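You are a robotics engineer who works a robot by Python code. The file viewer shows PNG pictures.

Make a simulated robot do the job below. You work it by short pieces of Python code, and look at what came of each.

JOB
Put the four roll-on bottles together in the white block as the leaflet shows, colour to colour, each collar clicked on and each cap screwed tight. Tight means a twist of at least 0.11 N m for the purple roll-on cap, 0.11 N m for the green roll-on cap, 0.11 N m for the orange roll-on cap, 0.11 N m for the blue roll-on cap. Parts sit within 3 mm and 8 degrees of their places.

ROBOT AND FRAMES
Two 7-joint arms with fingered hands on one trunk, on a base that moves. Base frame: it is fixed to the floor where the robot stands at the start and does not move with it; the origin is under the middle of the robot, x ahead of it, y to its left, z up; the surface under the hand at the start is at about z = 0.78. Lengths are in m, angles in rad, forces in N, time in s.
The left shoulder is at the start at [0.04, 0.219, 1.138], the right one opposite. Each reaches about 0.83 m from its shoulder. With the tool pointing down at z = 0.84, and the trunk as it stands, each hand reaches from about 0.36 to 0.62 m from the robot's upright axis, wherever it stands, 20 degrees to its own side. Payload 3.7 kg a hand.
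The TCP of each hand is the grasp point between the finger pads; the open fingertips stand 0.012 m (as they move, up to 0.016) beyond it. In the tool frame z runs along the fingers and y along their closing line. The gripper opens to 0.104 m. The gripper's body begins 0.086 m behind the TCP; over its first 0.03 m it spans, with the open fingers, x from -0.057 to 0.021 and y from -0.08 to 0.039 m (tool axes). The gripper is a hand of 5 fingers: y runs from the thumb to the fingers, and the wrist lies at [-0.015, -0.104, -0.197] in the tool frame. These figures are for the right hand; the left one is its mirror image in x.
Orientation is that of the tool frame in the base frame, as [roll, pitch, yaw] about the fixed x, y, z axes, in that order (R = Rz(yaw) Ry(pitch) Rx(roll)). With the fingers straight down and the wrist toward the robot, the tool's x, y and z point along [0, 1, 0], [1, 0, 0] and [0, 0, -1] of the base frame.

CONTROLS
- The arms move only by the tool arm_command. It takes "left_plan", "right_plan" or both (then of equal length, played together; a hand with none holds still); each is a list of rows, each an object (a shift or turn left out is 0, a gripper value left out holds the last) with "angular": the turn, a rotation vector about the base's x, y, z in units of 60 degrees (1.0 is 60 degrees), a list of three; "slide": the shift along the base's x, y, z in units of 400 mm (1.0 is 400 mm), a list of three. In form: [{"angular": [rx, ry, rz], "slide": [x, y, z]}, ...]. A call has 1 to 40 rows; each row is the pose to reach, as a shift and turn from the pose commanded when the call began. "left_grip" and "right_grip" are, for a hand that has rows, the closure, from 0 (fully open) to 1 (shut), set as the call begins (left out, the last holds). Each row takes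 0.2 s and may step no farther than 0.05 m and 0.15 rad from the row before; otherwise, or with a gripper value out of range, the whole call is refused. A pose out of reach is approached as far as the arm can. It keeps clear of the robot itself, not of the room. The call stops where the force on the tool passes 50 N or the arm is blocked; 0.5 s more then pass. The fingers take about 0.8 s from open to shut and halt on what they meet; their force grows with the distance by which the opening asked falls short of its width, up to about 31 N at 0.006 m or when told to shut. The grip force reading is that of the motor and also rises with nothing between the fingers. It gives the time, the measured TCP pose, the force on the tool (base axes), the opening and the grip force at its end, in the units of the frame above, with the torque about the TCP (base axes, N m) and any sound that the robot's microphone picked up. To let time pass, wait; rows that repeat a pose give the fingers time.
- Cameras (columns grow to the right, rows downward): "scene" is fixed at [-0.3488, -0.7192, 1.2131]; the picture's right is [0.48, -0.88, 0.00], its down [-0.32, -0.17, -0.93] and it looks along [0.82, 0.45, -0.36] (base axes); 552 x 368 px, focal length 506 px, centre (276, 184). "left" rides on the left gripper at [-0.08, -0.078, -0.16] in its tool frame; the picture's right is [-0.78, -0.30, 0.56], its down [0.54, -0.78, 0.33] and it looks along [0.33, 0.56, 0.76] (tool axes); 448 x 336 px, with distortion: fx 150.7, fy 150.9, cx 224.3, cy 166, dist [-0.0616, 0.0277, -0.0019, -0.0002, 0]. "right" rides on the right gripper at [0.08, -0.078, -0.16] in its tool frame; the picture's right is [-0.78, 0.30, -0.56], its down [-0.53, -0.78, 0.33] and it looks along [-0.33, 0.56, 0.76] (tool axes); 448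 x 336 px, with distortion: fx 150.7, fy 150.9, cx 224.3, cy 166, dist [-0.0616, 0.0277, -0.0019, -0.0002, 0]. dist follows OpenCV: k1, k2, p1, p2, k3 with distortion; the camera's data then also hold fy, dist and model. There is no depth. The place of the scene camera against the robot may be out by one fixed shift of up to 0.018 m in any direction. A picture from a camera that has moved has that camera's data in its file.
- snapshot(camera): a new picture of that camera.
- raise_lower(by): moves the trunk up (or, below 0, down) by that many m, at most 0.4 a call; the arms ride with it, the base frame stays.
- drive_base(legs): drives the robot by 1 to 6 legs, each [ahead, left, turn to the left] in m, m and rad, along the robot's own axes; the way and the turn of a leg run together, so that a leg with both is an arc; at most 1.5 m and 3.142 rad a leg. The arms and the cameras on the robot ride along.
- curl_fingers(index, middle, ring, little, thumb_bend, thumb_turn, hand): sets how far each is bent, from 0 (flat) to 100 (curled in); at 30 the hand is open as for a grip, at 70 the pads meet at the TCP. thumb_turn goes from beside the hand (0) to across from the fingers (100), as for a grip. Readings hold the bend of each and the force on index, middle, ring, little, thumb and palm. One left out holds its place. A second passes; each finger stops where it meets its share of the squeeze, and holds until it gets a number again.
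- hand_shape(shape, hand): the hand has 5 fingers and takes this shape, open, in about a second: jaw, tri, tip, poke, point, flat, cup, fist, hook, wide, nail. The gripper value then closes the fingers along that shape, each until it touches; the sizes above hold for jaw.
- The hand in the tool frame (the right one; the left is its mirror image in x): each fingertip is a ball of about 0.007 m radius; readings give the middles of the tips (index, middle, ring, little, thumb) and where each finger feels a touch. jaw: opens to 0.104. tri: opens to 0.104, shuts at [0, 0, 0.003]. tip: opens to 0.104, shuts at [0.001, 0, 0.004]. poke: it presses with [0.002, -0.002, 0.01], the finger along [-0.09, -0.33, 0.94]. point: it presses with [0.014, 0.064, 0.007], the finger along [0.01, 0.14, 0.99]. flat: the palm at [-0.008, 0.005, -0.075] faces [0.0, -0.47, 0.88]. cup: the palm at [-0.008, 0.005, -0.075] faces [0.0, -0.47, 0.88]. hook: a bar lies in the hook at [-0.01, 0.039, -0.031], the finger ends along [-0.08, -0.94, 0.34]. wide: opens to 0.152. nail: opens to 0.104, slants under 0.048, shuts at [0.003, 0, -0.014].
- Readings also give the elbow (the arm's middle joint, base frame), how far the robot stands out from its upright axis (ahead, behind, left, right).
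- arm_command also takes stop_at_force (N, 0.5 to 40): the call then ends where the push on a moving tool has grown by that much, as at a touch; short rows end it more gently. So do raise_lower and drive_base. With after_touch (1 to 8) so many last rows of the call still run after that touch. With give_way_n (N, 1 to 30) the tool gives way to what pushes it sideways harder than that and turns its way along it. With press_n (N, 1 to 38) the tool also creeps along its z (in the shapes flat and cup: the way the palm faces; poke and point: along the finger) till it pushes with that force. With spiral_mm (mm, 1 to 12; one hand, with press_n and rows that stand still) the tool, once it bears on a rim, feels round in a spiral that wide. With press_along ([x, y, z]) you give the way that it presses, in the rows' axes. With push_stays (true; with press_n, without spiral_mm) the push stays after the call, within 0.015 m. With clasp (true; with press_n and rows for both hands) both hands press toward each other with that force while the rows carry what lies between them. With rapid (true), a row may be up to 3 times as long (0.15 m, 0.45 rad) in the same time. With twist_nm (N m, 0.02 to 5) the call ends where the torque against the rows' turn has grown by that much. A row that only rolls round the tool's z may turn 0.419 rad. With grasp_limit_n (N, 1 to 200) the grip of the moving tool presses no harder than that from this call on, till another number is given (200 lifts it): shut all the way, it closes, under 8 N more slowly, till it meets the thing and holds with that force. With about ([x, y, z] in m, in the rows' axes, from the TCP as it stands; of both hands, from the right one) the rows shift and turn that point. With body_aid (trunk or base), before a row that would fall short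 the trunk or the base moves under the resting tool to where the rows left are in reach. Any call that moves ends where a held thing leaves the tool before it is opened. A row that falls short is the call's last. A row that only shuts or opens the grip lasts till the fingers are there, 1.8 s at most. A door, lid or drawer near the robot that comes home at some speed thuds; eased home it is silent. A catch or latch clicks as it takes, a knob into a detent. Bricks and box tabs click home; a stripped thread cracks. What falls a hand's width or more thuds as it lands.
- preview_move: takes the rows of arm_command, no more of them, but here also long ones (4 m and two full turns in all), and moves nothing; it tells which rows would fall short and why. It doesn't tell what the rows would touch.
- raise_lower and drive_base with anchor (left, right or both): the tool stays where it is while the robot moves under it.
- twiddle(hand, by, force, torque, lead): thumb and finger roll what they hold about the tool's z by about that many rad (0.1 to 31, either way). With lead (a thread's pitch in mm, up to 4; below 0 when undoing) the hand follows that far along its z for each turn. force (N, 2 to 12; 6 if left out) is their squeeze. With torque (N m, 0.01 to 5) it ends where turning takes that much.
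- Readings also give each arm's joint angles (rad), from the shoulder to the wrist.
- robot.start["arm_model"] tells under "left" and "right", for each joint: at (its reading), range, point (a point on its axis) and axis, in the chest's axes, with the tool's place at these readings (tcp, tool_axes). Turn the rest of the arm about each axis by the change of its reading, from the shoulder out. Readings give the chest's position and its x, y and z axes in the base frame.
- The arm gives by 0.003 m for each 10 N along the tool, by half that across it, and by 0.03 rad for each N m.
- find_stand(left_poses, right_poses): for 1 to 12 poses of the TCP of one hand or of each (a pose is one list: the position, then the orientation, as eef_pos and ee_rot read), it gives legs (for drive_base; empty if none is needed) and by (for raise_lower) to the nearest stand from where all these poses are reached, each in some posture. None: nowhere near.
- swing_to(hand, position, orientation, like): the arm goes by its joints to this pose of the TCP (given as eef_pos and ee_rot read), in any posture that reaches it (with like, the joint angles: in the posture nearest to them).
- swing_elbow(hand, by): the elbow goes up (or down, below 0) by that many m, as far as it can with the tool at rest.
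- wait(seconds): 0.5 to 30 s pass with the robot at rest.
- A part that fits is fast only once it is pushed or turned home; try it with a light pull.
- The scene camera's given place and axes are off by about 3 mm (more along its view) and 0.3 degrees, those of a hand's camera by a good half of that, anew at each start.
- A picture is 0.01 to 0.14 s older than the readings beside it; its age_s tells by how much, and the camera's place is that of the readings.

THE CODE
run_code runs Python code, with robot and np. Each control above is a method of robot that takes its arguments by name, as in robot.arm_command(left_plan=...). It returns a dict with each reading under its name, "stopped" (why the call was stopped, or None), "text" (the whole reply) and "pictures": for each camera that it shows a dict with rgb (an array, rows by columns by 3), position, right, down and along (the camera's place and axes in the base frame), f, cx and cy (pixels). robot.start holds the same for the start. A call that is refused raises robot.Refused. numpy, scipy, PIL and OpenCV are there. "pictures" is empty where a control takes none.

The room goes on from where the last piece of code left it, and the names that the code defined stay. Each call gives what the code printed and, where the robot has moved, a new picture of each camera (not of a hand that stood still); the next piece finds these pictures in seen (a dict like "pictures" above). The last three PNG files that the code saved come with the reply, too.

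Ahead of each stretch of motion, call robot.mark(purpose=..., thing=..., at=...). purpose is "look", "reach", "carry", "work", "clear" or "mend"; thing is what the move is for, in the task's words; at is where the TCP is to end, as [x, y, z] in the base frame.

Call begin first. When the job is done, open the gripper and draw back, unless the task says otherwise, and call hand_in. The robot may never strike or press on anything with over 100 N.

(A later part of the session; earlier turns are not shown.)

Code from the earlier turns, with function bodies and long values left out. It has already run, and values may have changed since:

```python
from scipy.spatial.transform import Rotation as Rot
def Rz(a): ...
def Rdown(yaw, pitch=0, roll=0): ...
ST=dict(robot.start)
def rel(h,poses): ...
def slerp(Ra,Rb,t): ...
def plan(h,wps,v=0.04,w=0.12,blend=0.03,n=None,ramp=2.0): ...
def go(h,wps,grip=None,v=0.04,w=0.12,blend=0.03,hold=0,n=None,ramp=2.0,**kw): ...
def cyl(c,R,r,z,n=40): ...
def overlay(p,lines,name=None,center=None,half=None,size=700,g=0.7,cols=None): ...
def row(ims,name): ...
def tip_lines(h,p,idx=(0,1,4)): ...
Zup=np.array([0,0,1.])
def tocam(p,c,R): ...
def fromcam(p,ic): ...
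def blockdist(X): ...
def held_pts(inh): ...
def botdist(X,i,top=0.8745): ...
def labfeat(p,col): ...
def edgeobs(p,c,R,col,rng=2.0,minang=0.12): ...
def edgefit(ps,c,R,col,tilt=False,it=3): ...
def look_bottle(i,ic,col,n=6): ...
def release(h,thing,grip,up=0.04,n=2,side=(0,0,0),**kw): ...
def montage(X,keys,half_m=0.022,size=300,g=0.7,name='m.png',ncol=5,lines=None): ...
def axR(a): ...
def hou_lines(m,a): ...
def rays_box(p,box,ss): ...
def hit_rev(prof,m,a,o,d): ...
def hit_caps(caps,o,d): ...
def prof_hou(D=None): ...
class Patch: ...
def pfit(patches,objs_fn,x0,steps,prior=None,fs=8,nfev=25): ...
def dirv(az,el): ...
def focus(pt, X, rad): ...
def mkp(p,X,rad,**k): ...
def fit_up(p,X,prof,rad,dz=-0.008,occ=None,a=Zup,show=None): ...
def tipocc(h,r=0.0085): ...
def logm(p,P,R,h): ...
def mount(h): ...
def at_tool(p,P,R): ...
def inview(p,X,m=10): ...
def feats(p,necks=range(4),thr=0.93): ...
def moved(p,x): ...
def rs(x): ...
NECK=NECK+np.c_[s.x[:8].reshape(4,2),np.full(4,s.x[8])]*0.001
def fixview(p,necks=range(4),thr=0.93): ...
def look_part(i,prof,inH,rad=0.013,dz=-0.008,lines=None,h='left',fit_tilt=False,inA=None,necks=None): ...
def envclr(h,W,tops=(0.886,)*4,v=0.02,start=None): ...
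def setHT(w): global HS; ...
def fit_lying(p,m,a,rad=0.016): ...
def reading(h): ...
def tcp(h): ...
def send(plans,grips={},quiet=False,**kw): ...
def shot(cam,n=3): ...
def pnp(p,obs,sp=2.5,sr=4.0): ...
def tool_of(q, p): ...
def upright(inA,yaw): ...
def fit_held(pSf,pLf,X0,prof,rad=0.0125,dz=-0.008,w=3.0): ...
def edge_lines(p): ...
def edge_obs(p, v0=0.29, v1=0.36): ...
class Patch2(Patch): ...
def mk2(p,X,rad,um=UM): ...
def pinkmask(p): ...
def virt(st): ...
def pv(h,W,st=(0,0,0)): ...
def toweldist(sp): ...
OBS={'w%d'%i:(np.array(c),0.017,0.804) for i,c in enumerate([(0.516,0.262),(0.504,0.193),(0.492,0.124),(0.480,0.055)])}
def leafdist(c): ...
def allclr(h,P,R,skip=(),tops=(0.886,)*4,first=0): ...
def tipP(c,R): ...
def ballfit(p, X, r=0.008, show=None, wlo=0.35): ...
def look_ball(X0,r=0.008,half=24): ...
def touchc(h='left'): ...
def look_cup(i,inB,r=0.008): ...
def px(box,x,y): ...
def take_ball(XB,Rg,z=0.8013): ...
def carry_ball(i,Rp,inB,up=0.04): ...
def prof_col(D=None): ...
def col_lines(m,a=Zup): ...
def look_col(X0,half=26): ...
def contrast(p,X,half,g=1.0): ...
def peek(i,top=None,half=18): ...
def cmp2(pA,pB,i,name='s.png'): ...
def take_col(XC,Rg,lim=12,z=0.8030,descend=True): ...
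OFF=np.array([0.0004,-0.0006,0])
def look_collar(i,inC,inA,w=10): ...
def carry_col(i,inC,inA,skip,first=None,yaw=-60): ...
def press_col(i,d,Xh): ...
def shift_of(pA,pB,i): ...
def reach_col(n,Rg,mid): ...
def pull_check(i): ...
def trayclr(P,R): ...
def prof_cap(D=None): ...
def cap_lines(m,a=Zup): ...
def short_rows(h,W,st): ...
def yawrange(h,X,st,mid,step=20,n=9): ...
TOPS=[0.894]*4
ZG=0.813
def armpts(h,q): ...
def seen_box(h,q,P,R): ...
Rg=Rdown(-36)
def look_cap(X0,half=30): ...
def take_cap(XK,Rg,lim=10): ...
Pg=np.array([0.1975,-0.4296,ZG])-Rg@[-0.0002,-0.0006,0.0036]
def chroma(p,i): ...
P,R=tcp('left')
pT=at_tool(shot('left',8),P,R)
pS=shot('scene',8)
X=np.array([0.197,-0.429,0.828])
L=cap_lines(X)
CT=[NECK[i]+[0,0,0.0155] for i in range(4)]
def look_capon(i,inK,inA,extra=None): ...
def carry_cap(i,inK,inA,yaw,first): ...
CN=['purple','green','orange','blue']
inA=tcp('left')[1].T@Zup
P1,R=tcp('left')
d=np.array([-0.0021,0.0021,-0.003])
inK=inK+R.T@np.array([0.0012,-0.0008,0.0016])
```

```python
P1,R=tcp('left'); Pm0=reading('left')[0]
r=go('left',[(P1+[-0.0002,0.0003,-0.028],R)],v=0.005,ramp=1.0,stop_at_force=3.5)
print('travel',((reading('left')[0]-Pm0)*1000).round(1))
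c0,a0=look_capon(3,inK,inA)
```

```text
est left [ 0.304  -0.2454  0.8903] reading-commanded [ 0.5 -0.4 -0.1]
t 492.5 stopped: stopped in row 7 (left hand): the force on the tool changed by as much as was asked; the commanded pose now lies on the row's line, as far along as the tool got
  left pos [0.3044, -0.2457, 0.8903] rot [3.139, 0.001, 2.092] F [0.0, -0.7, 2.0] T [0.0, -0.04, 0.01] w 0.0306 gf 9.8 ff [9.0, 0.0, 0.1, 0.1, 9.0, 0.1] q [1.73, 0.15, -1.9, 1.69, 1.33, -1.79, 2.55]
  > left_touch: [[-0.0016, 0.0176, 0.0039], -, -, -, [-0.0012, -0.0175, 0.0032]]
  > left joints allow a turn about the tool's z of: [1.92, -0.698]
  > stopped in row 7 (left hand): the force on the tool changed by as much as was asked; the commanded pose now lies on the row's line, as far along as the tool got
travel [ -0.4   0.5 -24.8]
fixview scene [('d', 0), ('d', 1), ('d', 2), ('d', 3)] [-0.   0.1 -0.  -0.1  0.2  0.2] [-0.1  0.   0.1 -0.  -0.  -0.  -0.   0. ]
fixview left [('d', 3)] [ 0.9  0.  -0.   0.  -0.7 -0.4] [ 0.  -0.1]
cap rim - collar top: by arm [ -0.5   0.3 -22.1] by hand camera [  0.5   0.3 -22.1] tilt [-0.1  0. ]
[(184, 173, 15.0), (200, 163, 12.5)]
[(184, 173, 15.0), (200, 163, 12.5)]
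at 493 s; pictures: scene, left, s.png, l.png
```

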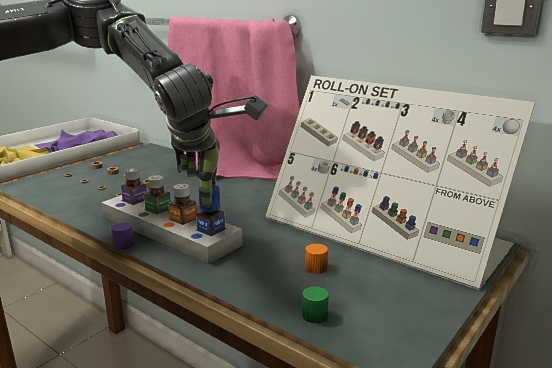

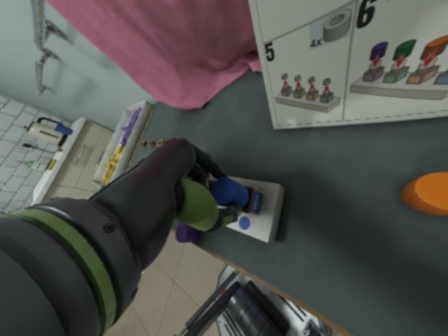

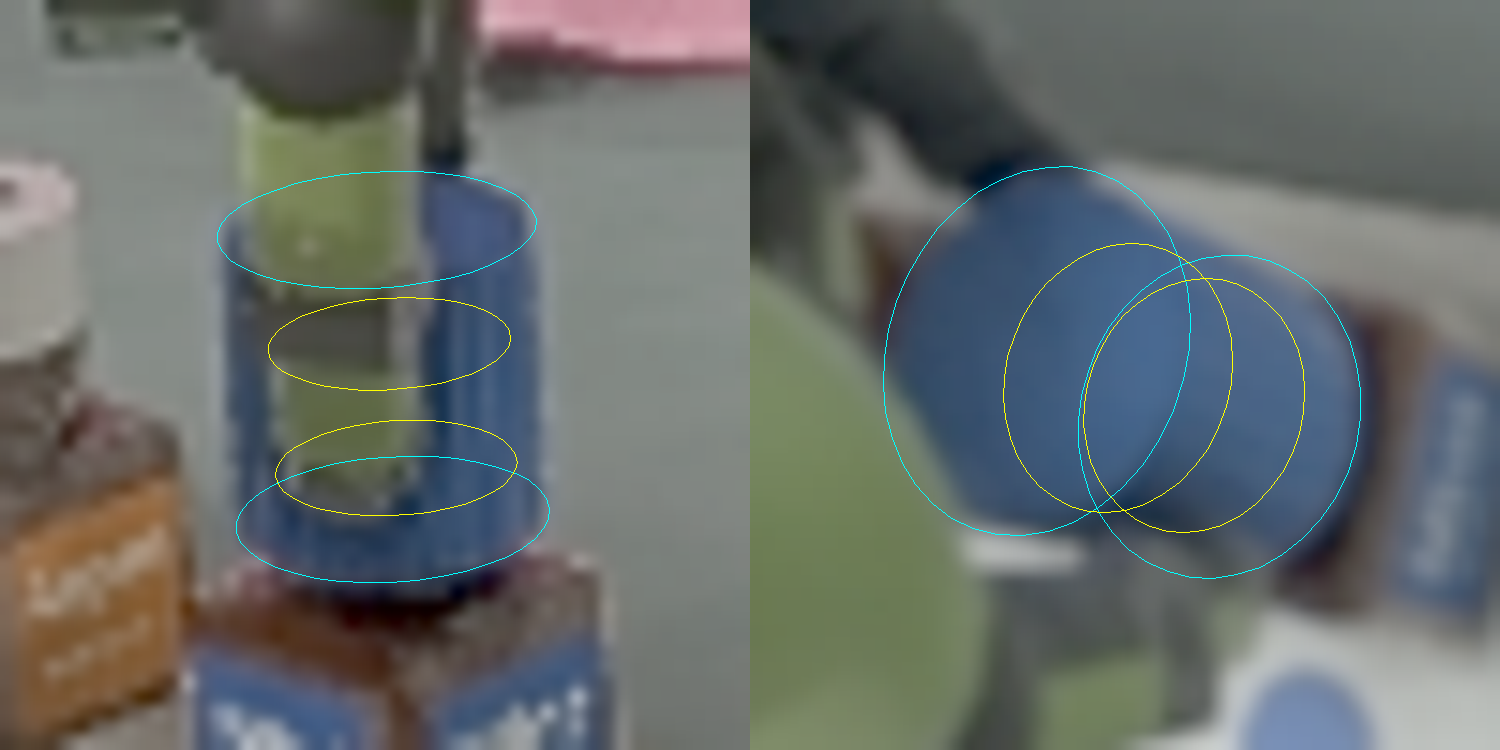

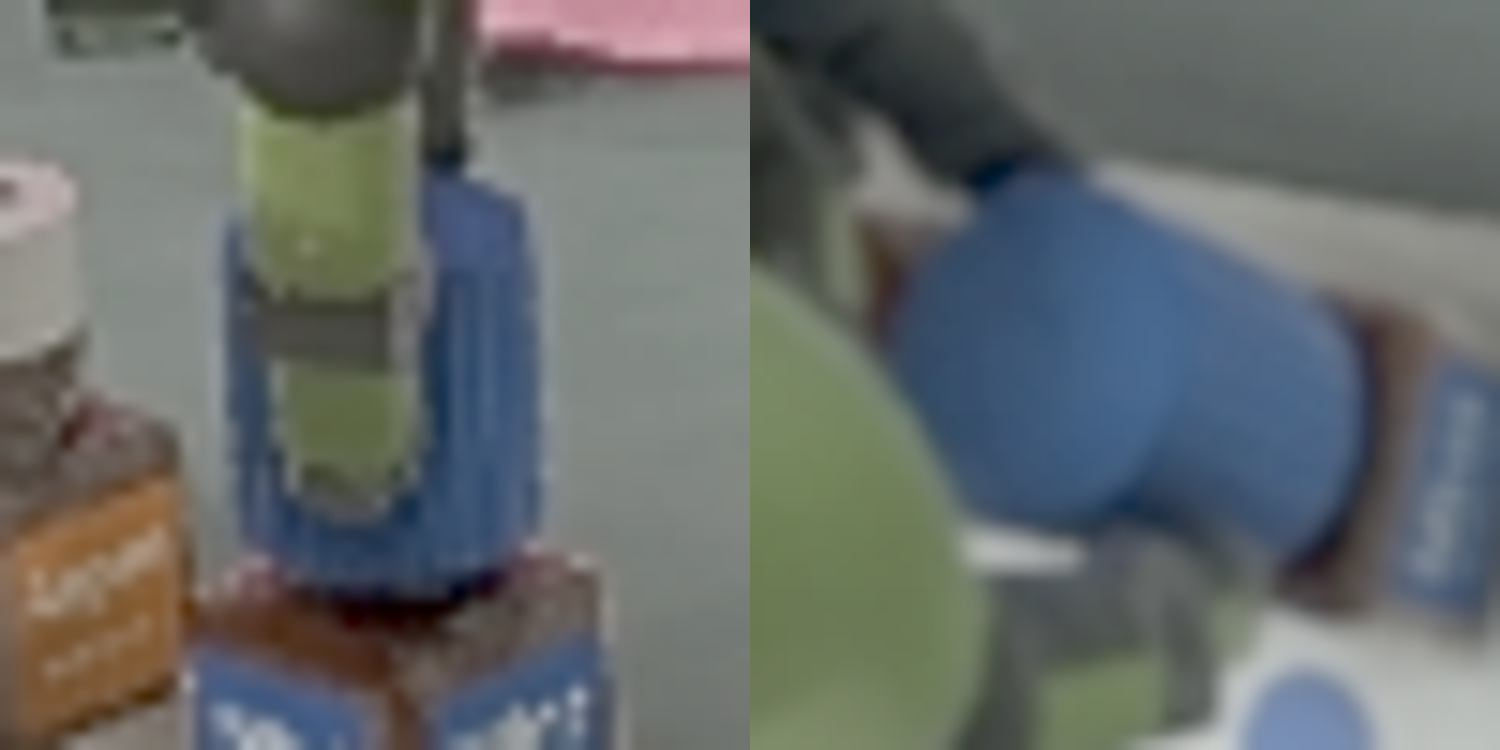

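```python
def yaw_of(R): return np.degrees(np.arctan2(R[1,1],R[0,1]))
def turn_rows(total,step):
    P,R=tcp('left'); n=int(np.ceil(abs(total)/step-1e-6)); return [(P,Rot.from_rotvec(R[:,2]*total*(k+1)/n).as_matrix()@R) for k in range(n)]
print(robot.preview_move(left_plan=rel('left',turn_rows(4.7,0.15)))['text'].split('\n')[0])
P,R=tcp('left'); print(yaw_of(R), rel('left',turn_rows(0.3,0.15)))
TURN={i:0.0 for i in range(4)}
def screw(i,total,step=0.15,twist=0.10,press=3,**kw):
    P0,R0=reading('left'); robot.mark(purpose='work',thing=CN[i]+' roll-on cap (screw on clockwise)',at=P0.tolist())
    if press: kw['press_n']=press
    r=send({'left':turn_rows(total,step)},twist_nm=twist,**kw); P1,R1=reading('left')
    da=(yaw_of(R0)-yaw_of(R1)+20)%360-20; TURN[i]+=da; print('turned',round(da,1),'total',round(TURN[i],1),'yaw now',round(yaw_of(R1),1),'moved',((P1-P0)*1000).round(1),'heard',r.get('heard')); return r
r=screw(3,1.65)
c0,a0=look_capon(3,inK,inA)
```

```text
left hand would fall short: row 22, 23, 24, 25, 26, 27, 28, 29, 30, 31, 32 (row 22: joint 3, 7 at its end (1 is at the shoulder); short by 0.001 m and 1.902 rad; another posture of the arm reaches the last pose; with body_aid the robot looks for a place from which the rows are in reach)
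29.916614208365953 [{'slide': [0.0, 0.0, 0.0], 'angular': [0.00019927210737614973, 6.0771605021015e-05, -0.1432392972791079]}, {'slide': [0.0, 0.0, 0.0], 'angular': [0.0003985442147522998, 0.00012154321004203, -0.28647859455821584]}]
t 495.2 stopped: None
  left pos [0.3041, -0.2459, 0.8898] rot [3.139, -0.001, 0.438] F [0.8, -1.4, 2.8] T [-0.05, -0.06, 0.01] w 0.0307 gf 9.8 ff [10.5, 0.1, 0.0, 0.1, 8.9, 0.1] q [1.82, 0.62, -2.02, 2.02, 1.02, -0.79, 1.07]
  > left_touch: [[-0.0003, 0.0177, 0.004], -, -, -, [-0.0013, -0.0175, 0.0033]]
  > left joints allow a turn about the tool's z of: [0.349, -2.269]
turned 94.8 total 94.8 yaw now -64.9 moved [-0.3 -0.2 -0.5] heard None
fixview scene [('d', 0), ('d', 1), ('d', 2), ('d', 3)] [-0.1  0.1 -0.   0.   0.2  0.2] [-0.  -0.   0.1  0.  -0.  -0.  -0.   0. ]
fixview left [('d', 1), ('d', 2)] [ 0.5  0.5  0.5  0.5 -0.6  0.4] [ 0.1  0.1 -0.1 -0. ]
cap rim - collar top: by arm [ -3.9  -0.8 -22.7] by hand camera [ -3.4  -0.2 -22.1] tilt [-0.1  0.1]
[(184, 173, 15.0), (199, 163, 12.5)]
[(184, 173, 15.0), (199, 163, 12.5)]
at 495 s; pictures: scene, left, s.png, l.png
```

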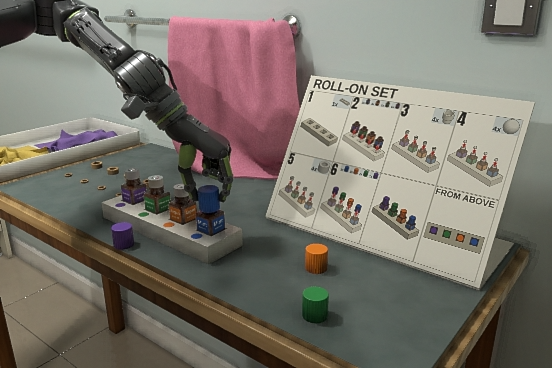

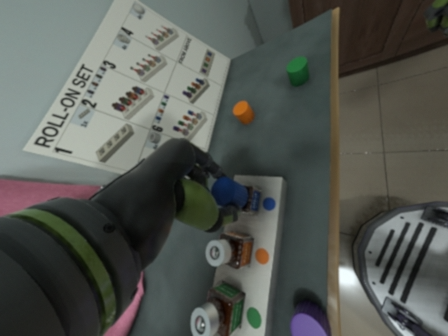

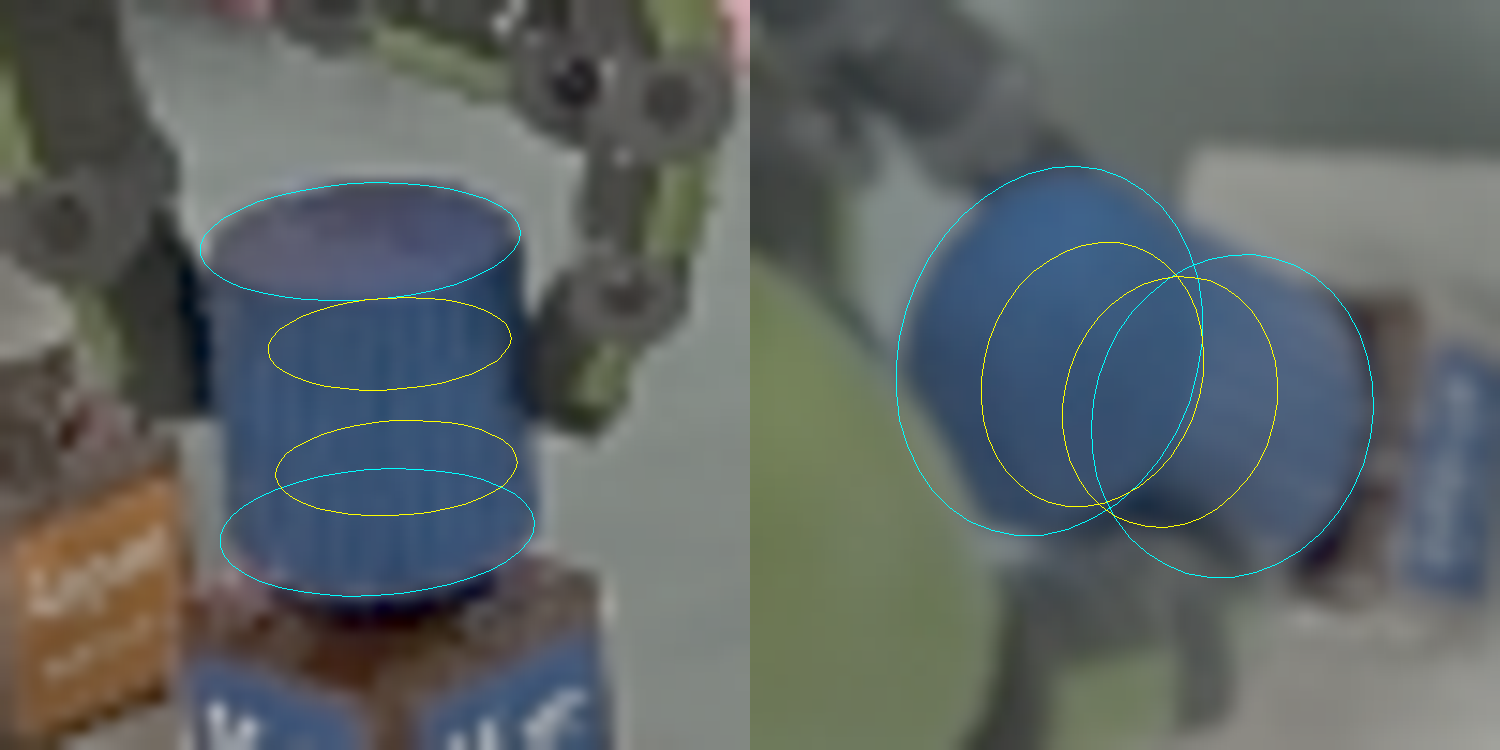

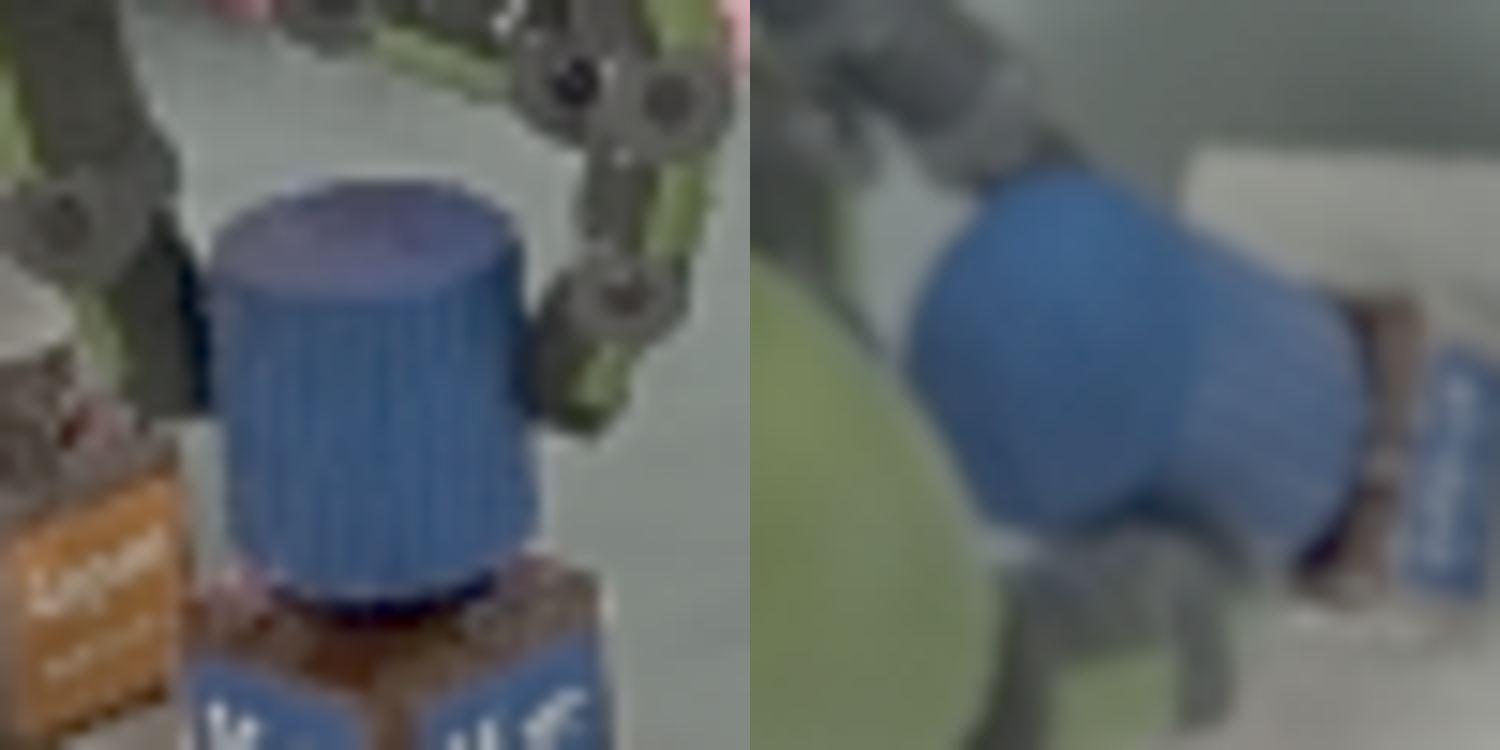

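```python
print(ST['left_elbow'])
def turn_rows(total,step,e=np.array([-0.0008,0.0001,0]),shift=np.zeros(3)):
    P,R=tcp('left'); n=int(np.ceil(abs(total)/step-1e-6)); out=[]
    for k in range(n):
        Rk=Rot.from_rotvec(np.array([0,0,-1.])*total*(k+1)/n).as_matrix()@R; out.append((P+R@e-Rk@e+shift*min(1,(k+1)/4),Rk))
    return out
print(robot.preview_move(left_plan=rel('left',turn_rows(3.0,0.148)))['text'].split('\n')[0])
```

```text
[0.3328, 0.1275, 1.191]
every row is in reach
at 495 s; pictures: scene
```

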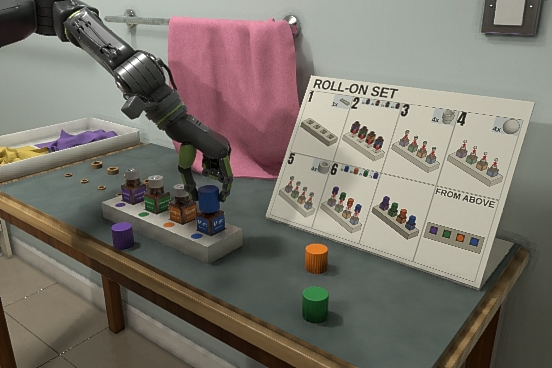

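```python
def screw(i,total,step=0.148,twist=0.10,press=3,e=np.array([-0.0008,0.0001,0]),shift=np.zeros(3),hold=0,**kw):
    P0,R0=reading('left'); robot.mark(purpose='work',thing=CN[i]+' roll-on cap (screw on clockwise)',at=P0.tolist())
    if press: kw['press_n']=press; kw['press_along']=[0,0,-1]
    ps=turn_rows(total,step,e,shift); ps+=[ps[-1]]*hold
    if twist: kw['twist_nm']=twist
    r=send({'left':ps},**kw); P1,R1=reading('left')
    da=(yaw_of(R0)-yaw_of(R1)+20)%360-20; TURN[i]+=da; print('turned',round(da,1),'total',round(TURN[i],1),'yaw now',round(yaw_of(R1),1),'moved',((P1-P0)*1000).round(1),'heard',r.get('heard')); return r
def capview(i,name='s.png'):
    pS=shot('scene',8); pSf=fixview(pS,[],0.9); ctr=NECK[i]+[0,0,0.002]
    L=[cyl(NECK[i]+OFF,np.eye(3),0.018,z) for z in (0.029,-0.007)]
    row([overlay(pSf,L,center=ctr,half=28,size=600,g=0.6),overlay(pSf,[],center=ctr,half=28,size=600,g=0.6)],name)
r=screw(3,1.6,shift=np.array([0.0008,-0.0004,0])); capview(3)
```

```text
t 497.9 stopped: None
  left pos [0.3043, -0.2461, 0.8898] rot [3.14, -0.004, -1.162] F [0.8, 0.4, 2.9] T [0.04, -0.04, 0.02] w 0.0306 gf 9.5 ff [8.7, 0.0, 0.1, 0.1, 9.8, 0.1] q [1.52, 0.45, -1.64, 1.32, 2.2, -1.34, -1.45]
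  > left_touch: [[0.0001, 0.0166, 0.0035], -, -, -, [0.0002, -0.0185, 0.0032]]
  > left joints allow a turn about the tool's z of: [1.745, -1.047]
turned 91.7 total 186.4 yaw now -156.6 moved [ 0.2 -0.2  0. ] heard None
fixview scene [('d', 0), ('d', 1), ('d', 2), ('d', 3)] [-0.1  0.1 -0.   0.   0.2  0.2] [-0.  -0.   0.1  0.  -0.  -0.  -0.   0. ]
[(181, 175, 10.714285714285714), (181, 175, 10.714285714285714)]
at 498 s; pictures: scene, left, s.png
```

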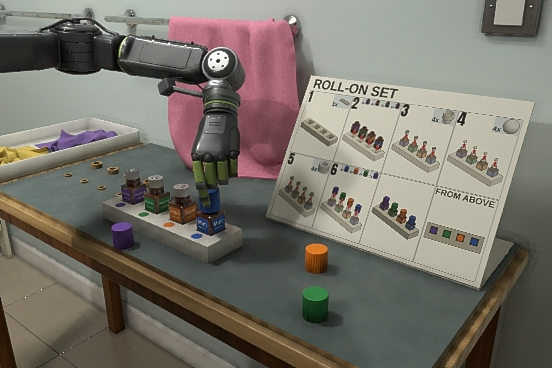

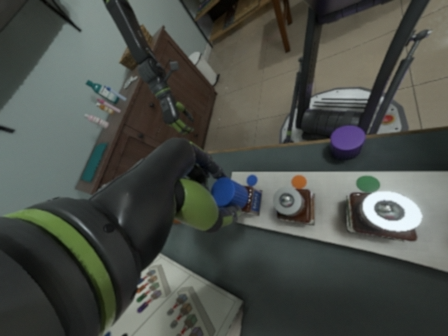

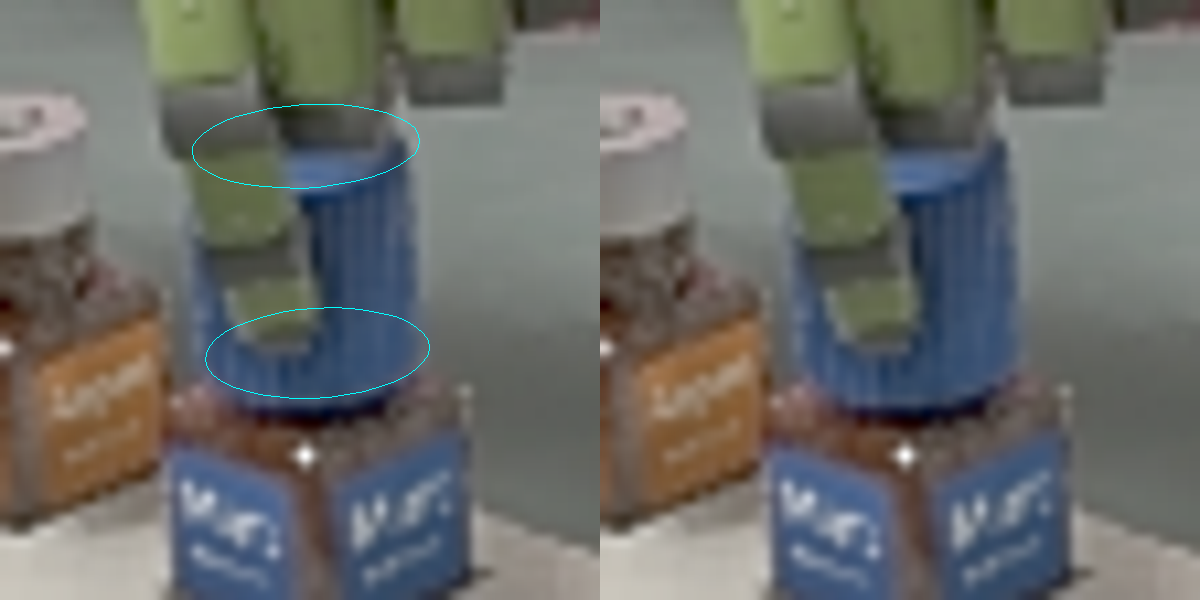

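```python
print(robot.preview_move(left_plan=rel('left',turn_rows(1.5,0.148)))['text'].split('\n')[0])
r=screw(3,1.5,e=np.array([-0.0003,-0.0003,0])); capview(3)
```

```text
every row is in reach
t 500.7 stopped: None
  left pos [0.3036, -0.2467, 0.8881] rot [3.138, -0.007, -2.653] F [-1.6, -1.0, 1.9] T [-0.01, -0.02, 0.02] w 0.0307 gf 10.1 ff [8.6, 0.0, 0.1, 0.1, 8.9, 0.0] q [1.55, 0.04, -1.72, 0.98, 1.9, -2.03, -2.71]
  > left_touch: [[-0.0002, 0.0174, 0.0044], -, -, -, [-0.0009, -0.0181, 0.003]]
  > left joints allow a turn about the tool's z of: [0.349, -2.618]
turned 85.4 total 271.9 yaw now 118.0 moved [-0.7 -0.6 -1.7] heard None
fixview scene [('d', 0), ('d', 1), ('d', 2), ('d', 3)] [-0.   0.  -0.1  0.   0.2  0.1] [-0.   0.   0.1 -0.  -0.1 -0.   0.   0. ]
[(181, 175, 10.714285714285714), (181, 175, 10.714285714285714)]
at 501 s; pictures: scene, left, s.png
```

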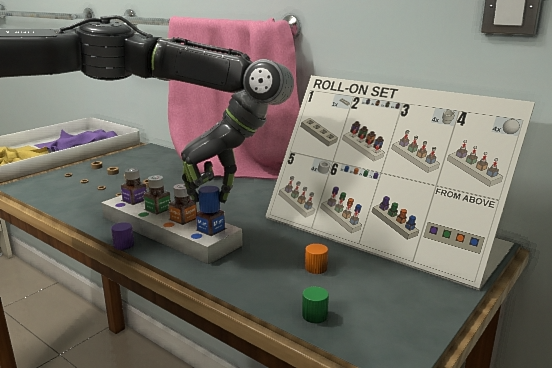

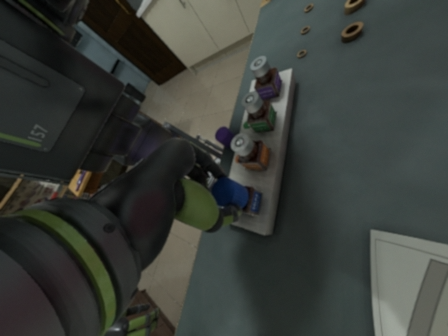

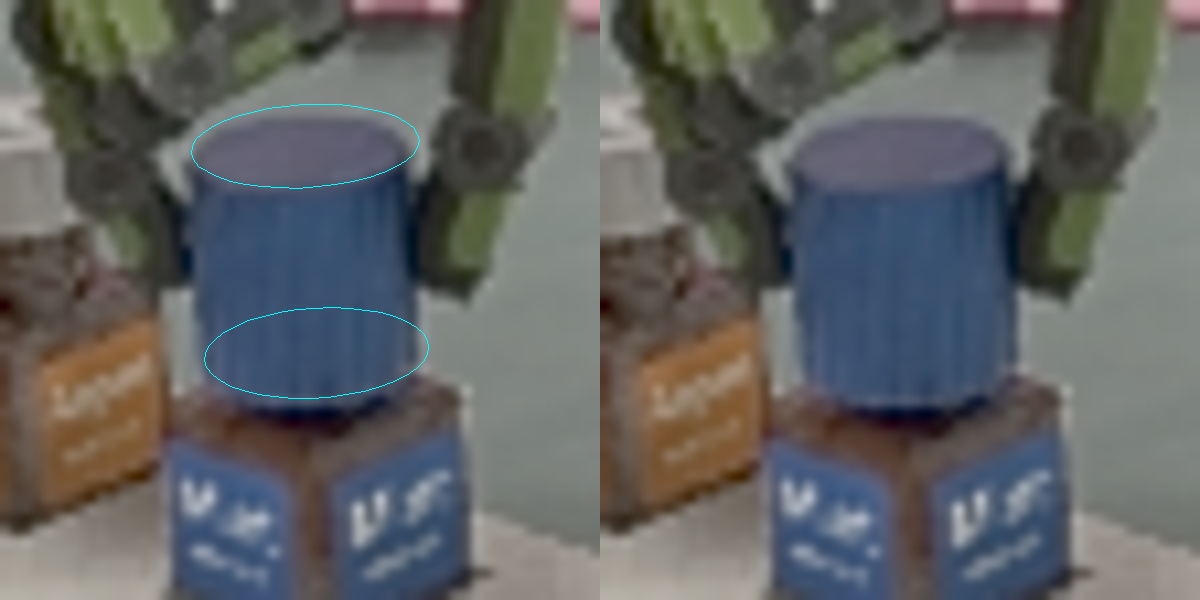

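```python
AX={3:np.array([0.3043,-0.2462])}
def regrip(i,back,lim=10,dz=0.0,step=0.3):
    P,R=tcp('left'); Pn=np.array([*AX[i],P[2]+dz]); R0=Rdown(yaw_of(R)); n=int(np.ceil(back/step))
    robot.mark(purpose='work',thing=CN[i]+' roll-on cap (let go, wind back, grip again)',at=Pn.tolist())
    ps=[(Pn,R0)]*2+[(Pn,Rz(np.degrees(back*(k+1)/n))@R0) for k in range(n)]
    t=robot.preview_move(left_plan=rel('left',ps))['text'].split('\n')[0]; print(t)
    if 'every' not in t: return None
    send({'left':ps},{'left':0.48})
    return send({'left':[tcp('left')]*4},{'left':1.0},grasp_limit_n=lim)
r=regrip(3,3.6); capview(3); print(ST['left_elbow'],ST['left_fingertips'])
```

```text
left hand would fall short: row 13, 14 (row 13: joint 6, 7 at its end (1 is at the shoulder); short by 0.002 m and 2.566 rad; another posture of the arm reaches the last pose; with body_aid the robot looks for a place from which the rows are in reach)
fixview scene [('d', 0), ('d', 1), ('d', 2), ('d', 3)] [-0.   0.  -0.1  0.   0.2  0.1] [-0.   0.   0.1 -0.  -0.1 -0.   0.   0. ]
[(181, 175, 10.714285714285714), (181, 175, 10.714285714285714)]
[0.2904, -0.0547, 1.13] [[-0.001, 0.022, 0.0043], [0.0094, -0.0024, -0.0593], [0.0253, -0.0039, -0.0651], [0.0377, -0.0059, -0.0693], [-0.0005, -0.0231, 0.0029]]
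at 501 s; pictures: scene, s.png
```

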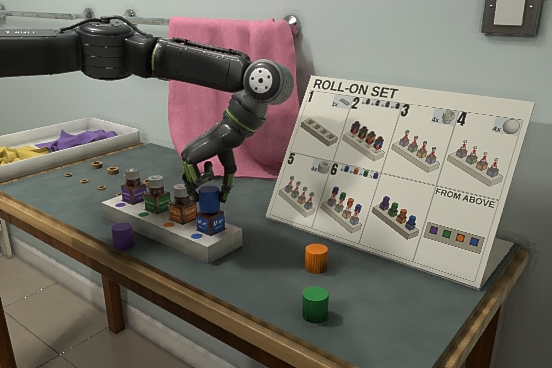

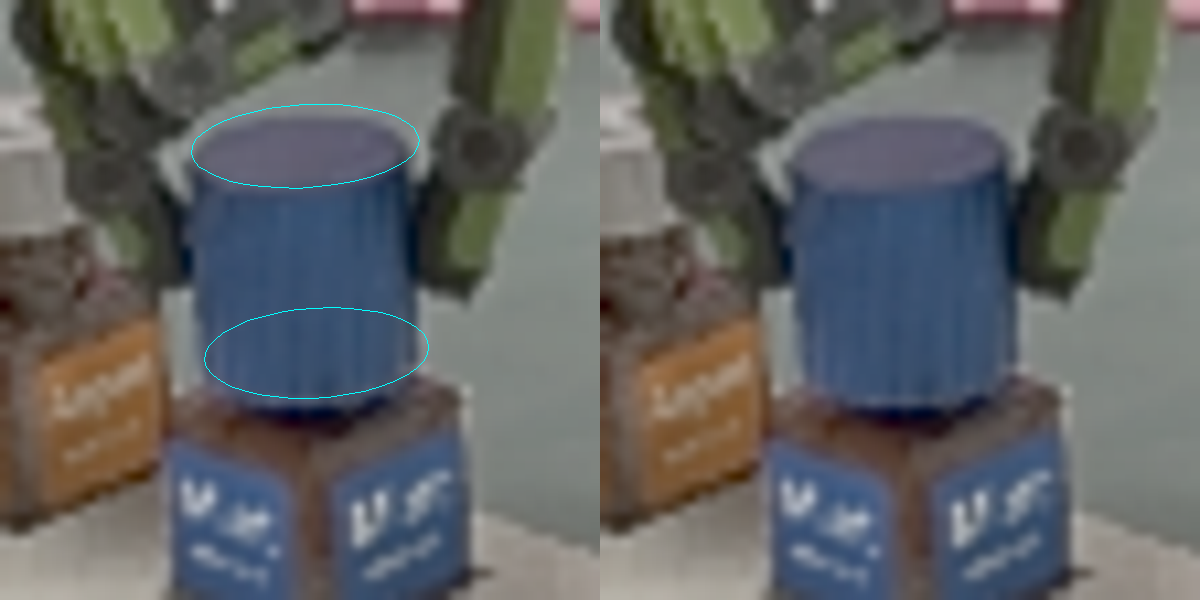

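```python
P,R=tcp('left'); Pn=np.array([*AX[3],P[2]]); R0=Rdown(yaw_of(R))
for back,step in ((3.6,0.148),(3.6,0.2),(3.6,0.41),(3.2,0.3),(2.9,0.3),(2.6,0.3),(4.4,0.3)):
    n=int(np.ceil(back/step)); ps=[(Pn,R0)]*2+[(Pn,Rz(np.degrees(back*(k+1)/n))@R0) for k in range(n)]
    r=robot.preview_move(left_plan=rel('left',ps)); print(back,step,n,r['text'].split('\n')[0][:150])
print(r['text']); print([k for k in r])
```

```text
3.6 0.148 25 left hand would fall short: row 24, 25, 26, 27 (row 24: joint 6, 7 at its end (1 is at the shoulder); short by 0.002 m and 2.705 rad; another posture 
3.6 0.2 18 left hand would fall short: row 18, 19, 20 (row 18: joint 6, 7 at its end (1 is at the shoulder); short by 0.002 m and 2.688 rad; another posture of t
3.6 0.41 9 left hand would fall short: row 10, 11 (row 10: joint 6, 7 at its end (1 is at the shoulder); short by 0.002 m and 2.653 rad; another posture of the a
3.2 0.3 11 left hand would fall short: row 13 (row 13: joint 6, 7 at its end (1 is at the shoulder); short by 0.001 m and 2.688 rad; another posture of the arm r
2.9 0.3 10 every row is in reach
2.6 0.3 9 every row is in reach
4.4 0.3 15 left hand would fall short: row 13, 14, 15, 16, 17 (row 13: joint 6, 7 at its end (1 is at the shoulder); short by 0.001 m and 2.653 rad; another post
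left hand would fall short: row 13, 14, 15, 16, 17 (row 13: joint 6, 7 at its end (1 is at the shoulder); short by 0.001 m and 2.653 rad; another posture of the arm reaches the last pose; with body_aid the robot looks for a place from which the rows are in reach)
left fingertips at the last pose, as now bent (base frame): [[0.327, -0.243, 0.883], [0.302, -0.236, 0.946], [0.297, -0.221, 0.952], [0.293, -0.209, 0.957], [0.283, -0.25, 0.884]]
['stopped', 'text', 'left hand would fall short', 'left fingertips at the last pose, as now bent (base frame)', 'pictures']
at 501 s; pictures: scene
```

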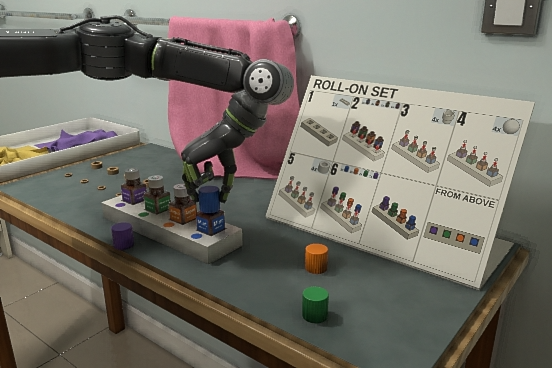

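```python
_rel0=rel
def rel(h,poses):
    rows=_rel0(h,poses); prev=np.zeros(3)
    for rw in rows:
        v=np.array(rw['angular'])*np.pi/3; a=np.linalg.norm(v)
        if a>1e-6:
            v=min((v+k*2*np.pi*v/a for k in (-1,0,1)),key=lambda x:np.linalg.norm(x-prev))
        prev=v; rw['angular']=(v/(np.pi/3)).tolist()
    return rows
def regrip(i,back,lim=10,dz=0.0,step=0.3):
    P,R=tcp('left'); Pn=np.array([*AX[i],P[2]+dz]); n=int(np.ceil(back/step))
    robot.mark(purpose='work',thing=CN[i]+' roll-on cap (let go, wind back, grip again)',at=Pn.tolist())
    ps=[(Pn,R)]*2+[(Pn,Rot.from_rotvec(-R[:,2]*back*(k+1)/n).as_matrix()@R) for k in range(n)]
    t=robot.preview_move(left_plan=rel('left',ps))['text'].split('\n')[0]; print(t)
    if 'every' not in t: return None
    send({'left':ps},{'left':0.48}); P,R=tcp('left')
    return send({'left':[(np.array([*AX[i],P[2]]),Rdown(yaw_of(R)))]*4},{'left':1.0},grasp_limit_n=lim)
r=regrip(3,3.6); capview(3); print(ST['left_elbow'],ST['left_fingertips'])
```

```text
every row is in reach
  est left [ 0.3043 -0.2459  0.888 ] reading-commanded [ 0.1  0.9 -0.2]
t 505.3 stopped: None
  left pos [0.3044, -0.2453, 0.8879] rot [-3.135, 0.016, 0.941] F [0.0, 0.0, 0.0] T [0.02, 0.0, -0.01] w 0.0536 gf 0.0 ff [0.0, 0.0, 0.0, 0.1, 0.0, 0.0] q [1.65, 0.55, -1.83, 2.05, 0.88, -1.27, 1.57]
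  > left joints allow a turn about the tool's z of: [3.84, -1.92]
  est left [ 0.3044 -0.2461  0.8881] reading-commanded [0.7 0.3 0.2]
t 506.6 stopped: None
  left pos [0.305, -0.2459, 0.8882] rot [-3.136, 0.006, 0.944] F [0.0, 0.06, -0.01] T [0.01, 0.0, -0.01] w 0.0316 gf 10.0 ff [0.8, 0.0, 0.0, 0.0, 1.0, 0.1] q [1.65, 0.54, -1.83, 2.04, 0.88, -1.28, 1.57]
  > left_touch: [[0.001, 0.0183, 0.0039], -, -, -, [-0.0006, -0.017, 0.0026]]
  > left joints allow a turn about the tool's z of: [3.84, -1.92]
fixview scene [('d', 0), ('d', 1), ('d', 2), ('d', 3)] [-0.1  0.  -0.  -0.   0.2  0.2] [-0.1 -0.   0.   0.   0.1  0.  -0.1 -0. ]
[(181, 175, 10.714285714285714), (181, 175, 10.714285714285714)]
[0.3355, 0.0962, 1.1522] [[0.0005, 0.0239, 0.0041], [0.0086, -0.0036, -0.0475], [0.0248, -0.0073, -0.0555], [0.0376, -0.0082, -0.0629], [-0.0003, -0.0236, 0.0033]]
at 507 s; pictures: scene, left, s.png
```

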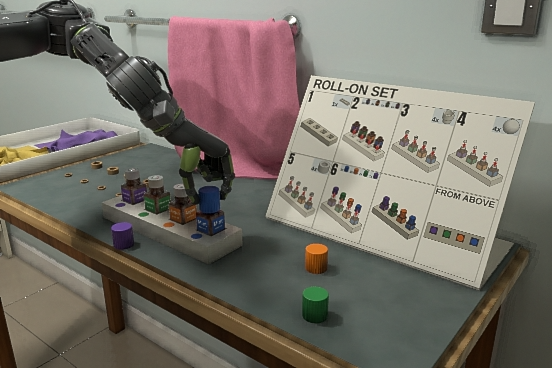

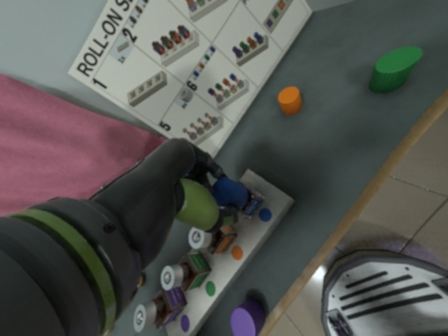

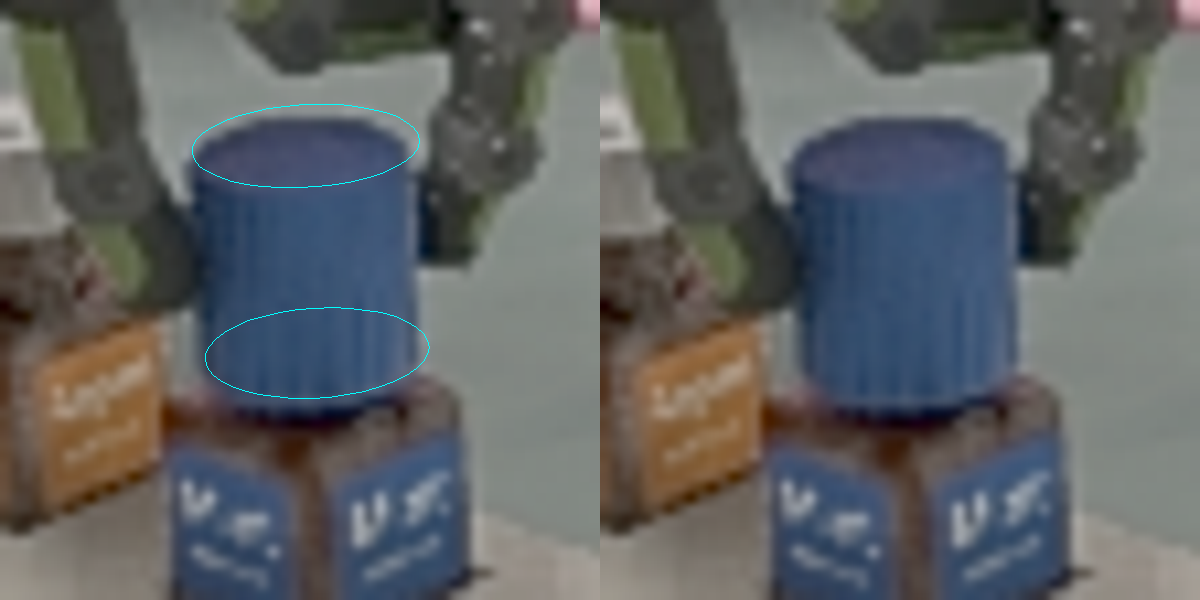

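```python
r=screw(3,3.4,step=0.11,e=np.array([0.0002,0.0002,0])); capview(3)
```

```text
t 513.6 stopped: None
  left pos [0.3044, -0.2458, 0.8853] rot [-3.142, -0.001, -2.456] F [-0.3, -0.4, 3.4] T [0.0, 0.0, 0.01] w 0.0306 gf 10.2 ff [9.4, 0.0, 0.0, 0.1, 9.0, 0.0] q [1.5, 0.06, -1.63, 0.95, 1.9, -2.03, -2.55]
  > left_touch: [[-0.0008, 0.0165, 0.0038], -, -, -, [-0.0015, -0.0172, 0.003]]
  > left joints allow a turn about the tool's z of: [0.524, -5.236]
turned 194.8 total 466.7 yaw now 129.3 moved [-0.6  0.1 -2.9] heard None
fixview scene [('d', 0), ('d', 1), ('d', 2), ('d', 3)] [-0.   0.  -0.1  0.   0.2  0.1] [-0.   0.   0.1 -0.  -0.1 -0.   0.   0. ]
[(181, 175, 10.714285714285714), (181, 175, 10.714285714285714)]
at 514 s; pictures: scene, left, s.png
```

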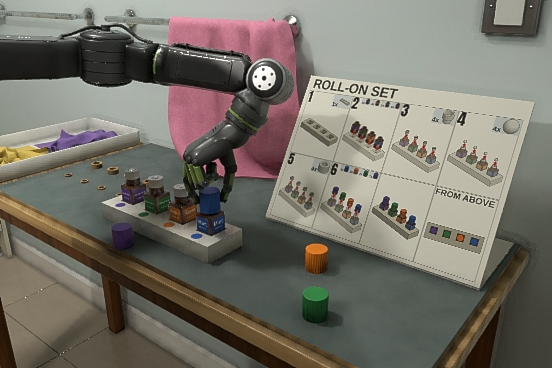

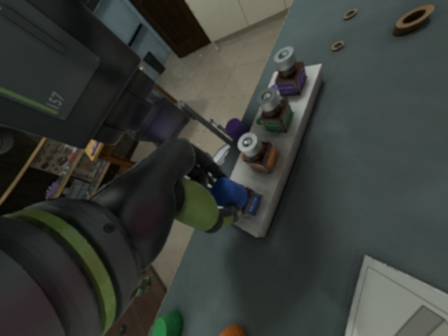

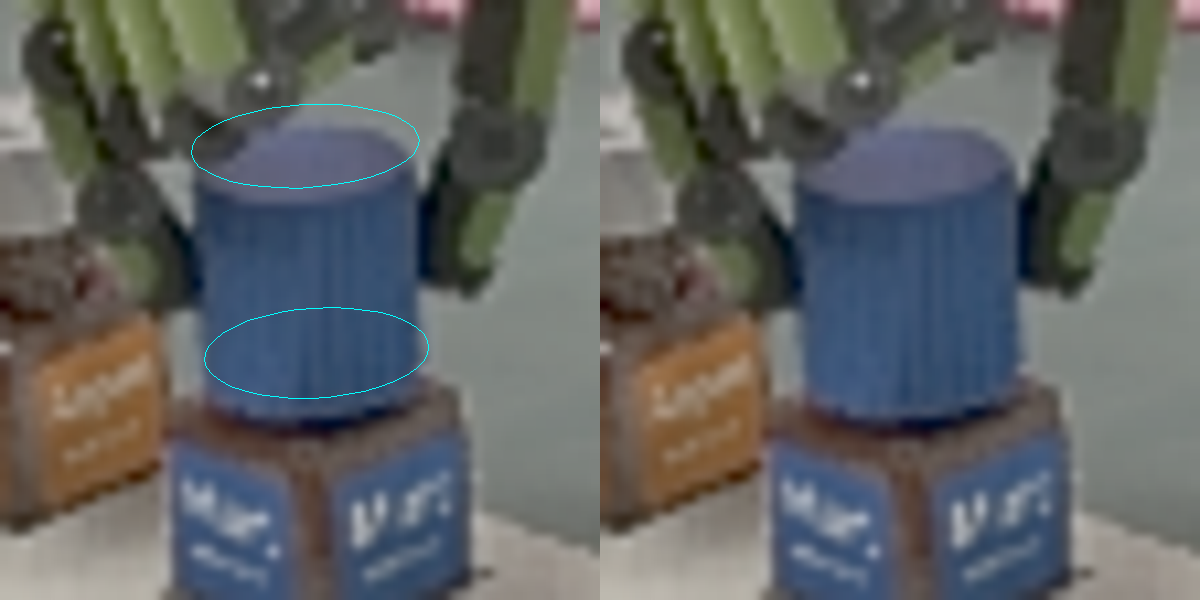

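```python
r=regrip(3,3.9,step=0.36)
r=screw(3,3.9,step=0.11,e=np.array([-0.0002,0.0,0])); capview(3)
```

```text
every row is in reach
  est left [ 0.3049 -0.247   0.8855] reading-commanded [ 2.1 -2.5  0.8]
t 518.3 stopped: None
  left pos [0.3064, -0.2487, 0.8861] rot [-3.136, 0.005, 1.438] F [0.4, -0.9, 0.4] T [0.0, 0.01, -0.04] w 0.0542 gf 0.0 ff [0.0, 0.1, 0.1, 0.0, 0.0, 0.0] q [1.58, 0.38, -1.75, 1.94, 0.92, -1.66, 1.99]
  > left joints allow a turn about the tool's z of: [4.363, -1.396]
  est left [ 0.3044 -0.2462  0.8854] reading-commanded [ 0.6 -0.1 -0.8]
t 520.3 stopped: None
  left pos [0.3049, -0.2463, 0.8847] rot [-3.138, 0.005, 1.44] F [0.55, -0.22, 0.33] T [0.01, -0.04, 0.03] w 0.0307 gf 9.7 ff [10.1, 0.0, 0.0, 0.0, 9.3, 0.0] q [1.57, 0.38, -1.75, 1.95, 0.92, -1.66, 1.99]
  > left_touch: [[-0.0009, 0.0156, 0.0041], -, -, -, [-0.0004, -0.0194, 0.0015]]
  > left joints allow a turn about the tool's z of: [4.363, -1.396]
t 528.0 stopped: None
  left pos [0.3054, -0.2454, 0.8807] rot [-3.139, -0.003, -2.46] F [-1.0, -0.1, 1.6] T [0.01, -0.01, 0.05] w 0.0323 gf 9.9 ff [10.2, 0.1, 0.0, 0.0, 9.2, 0.0] q [1.48, 0.06, -1.61, 0.95, 1.87, -2.03, -2.55]
  > left_touch: [[-0.0011, 0.0175, 0.0036], -, -, -, [-0.0002, -0.0179, 0.0022]]
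  > left joints allow a turn about the tool's z of: [0.524, -5.236]
turned 223.5 total 690.1 yaw now 129.1 moved [ 0.5  0.9 -4. ] heard None
fixview scene [('d', 0), ('d', 1), ('d', 2), ('d', 3)] [-0.   0.  -0.1  0.   0.2  0.1] [-0.   0.   0.1 -0.  -0.1 -0.   0.   0. ]
[(181, 175, 10.714285714285714), (181, 175, 10.714285714285714)]
at 528 s; pictures: scene, left, s.png
```

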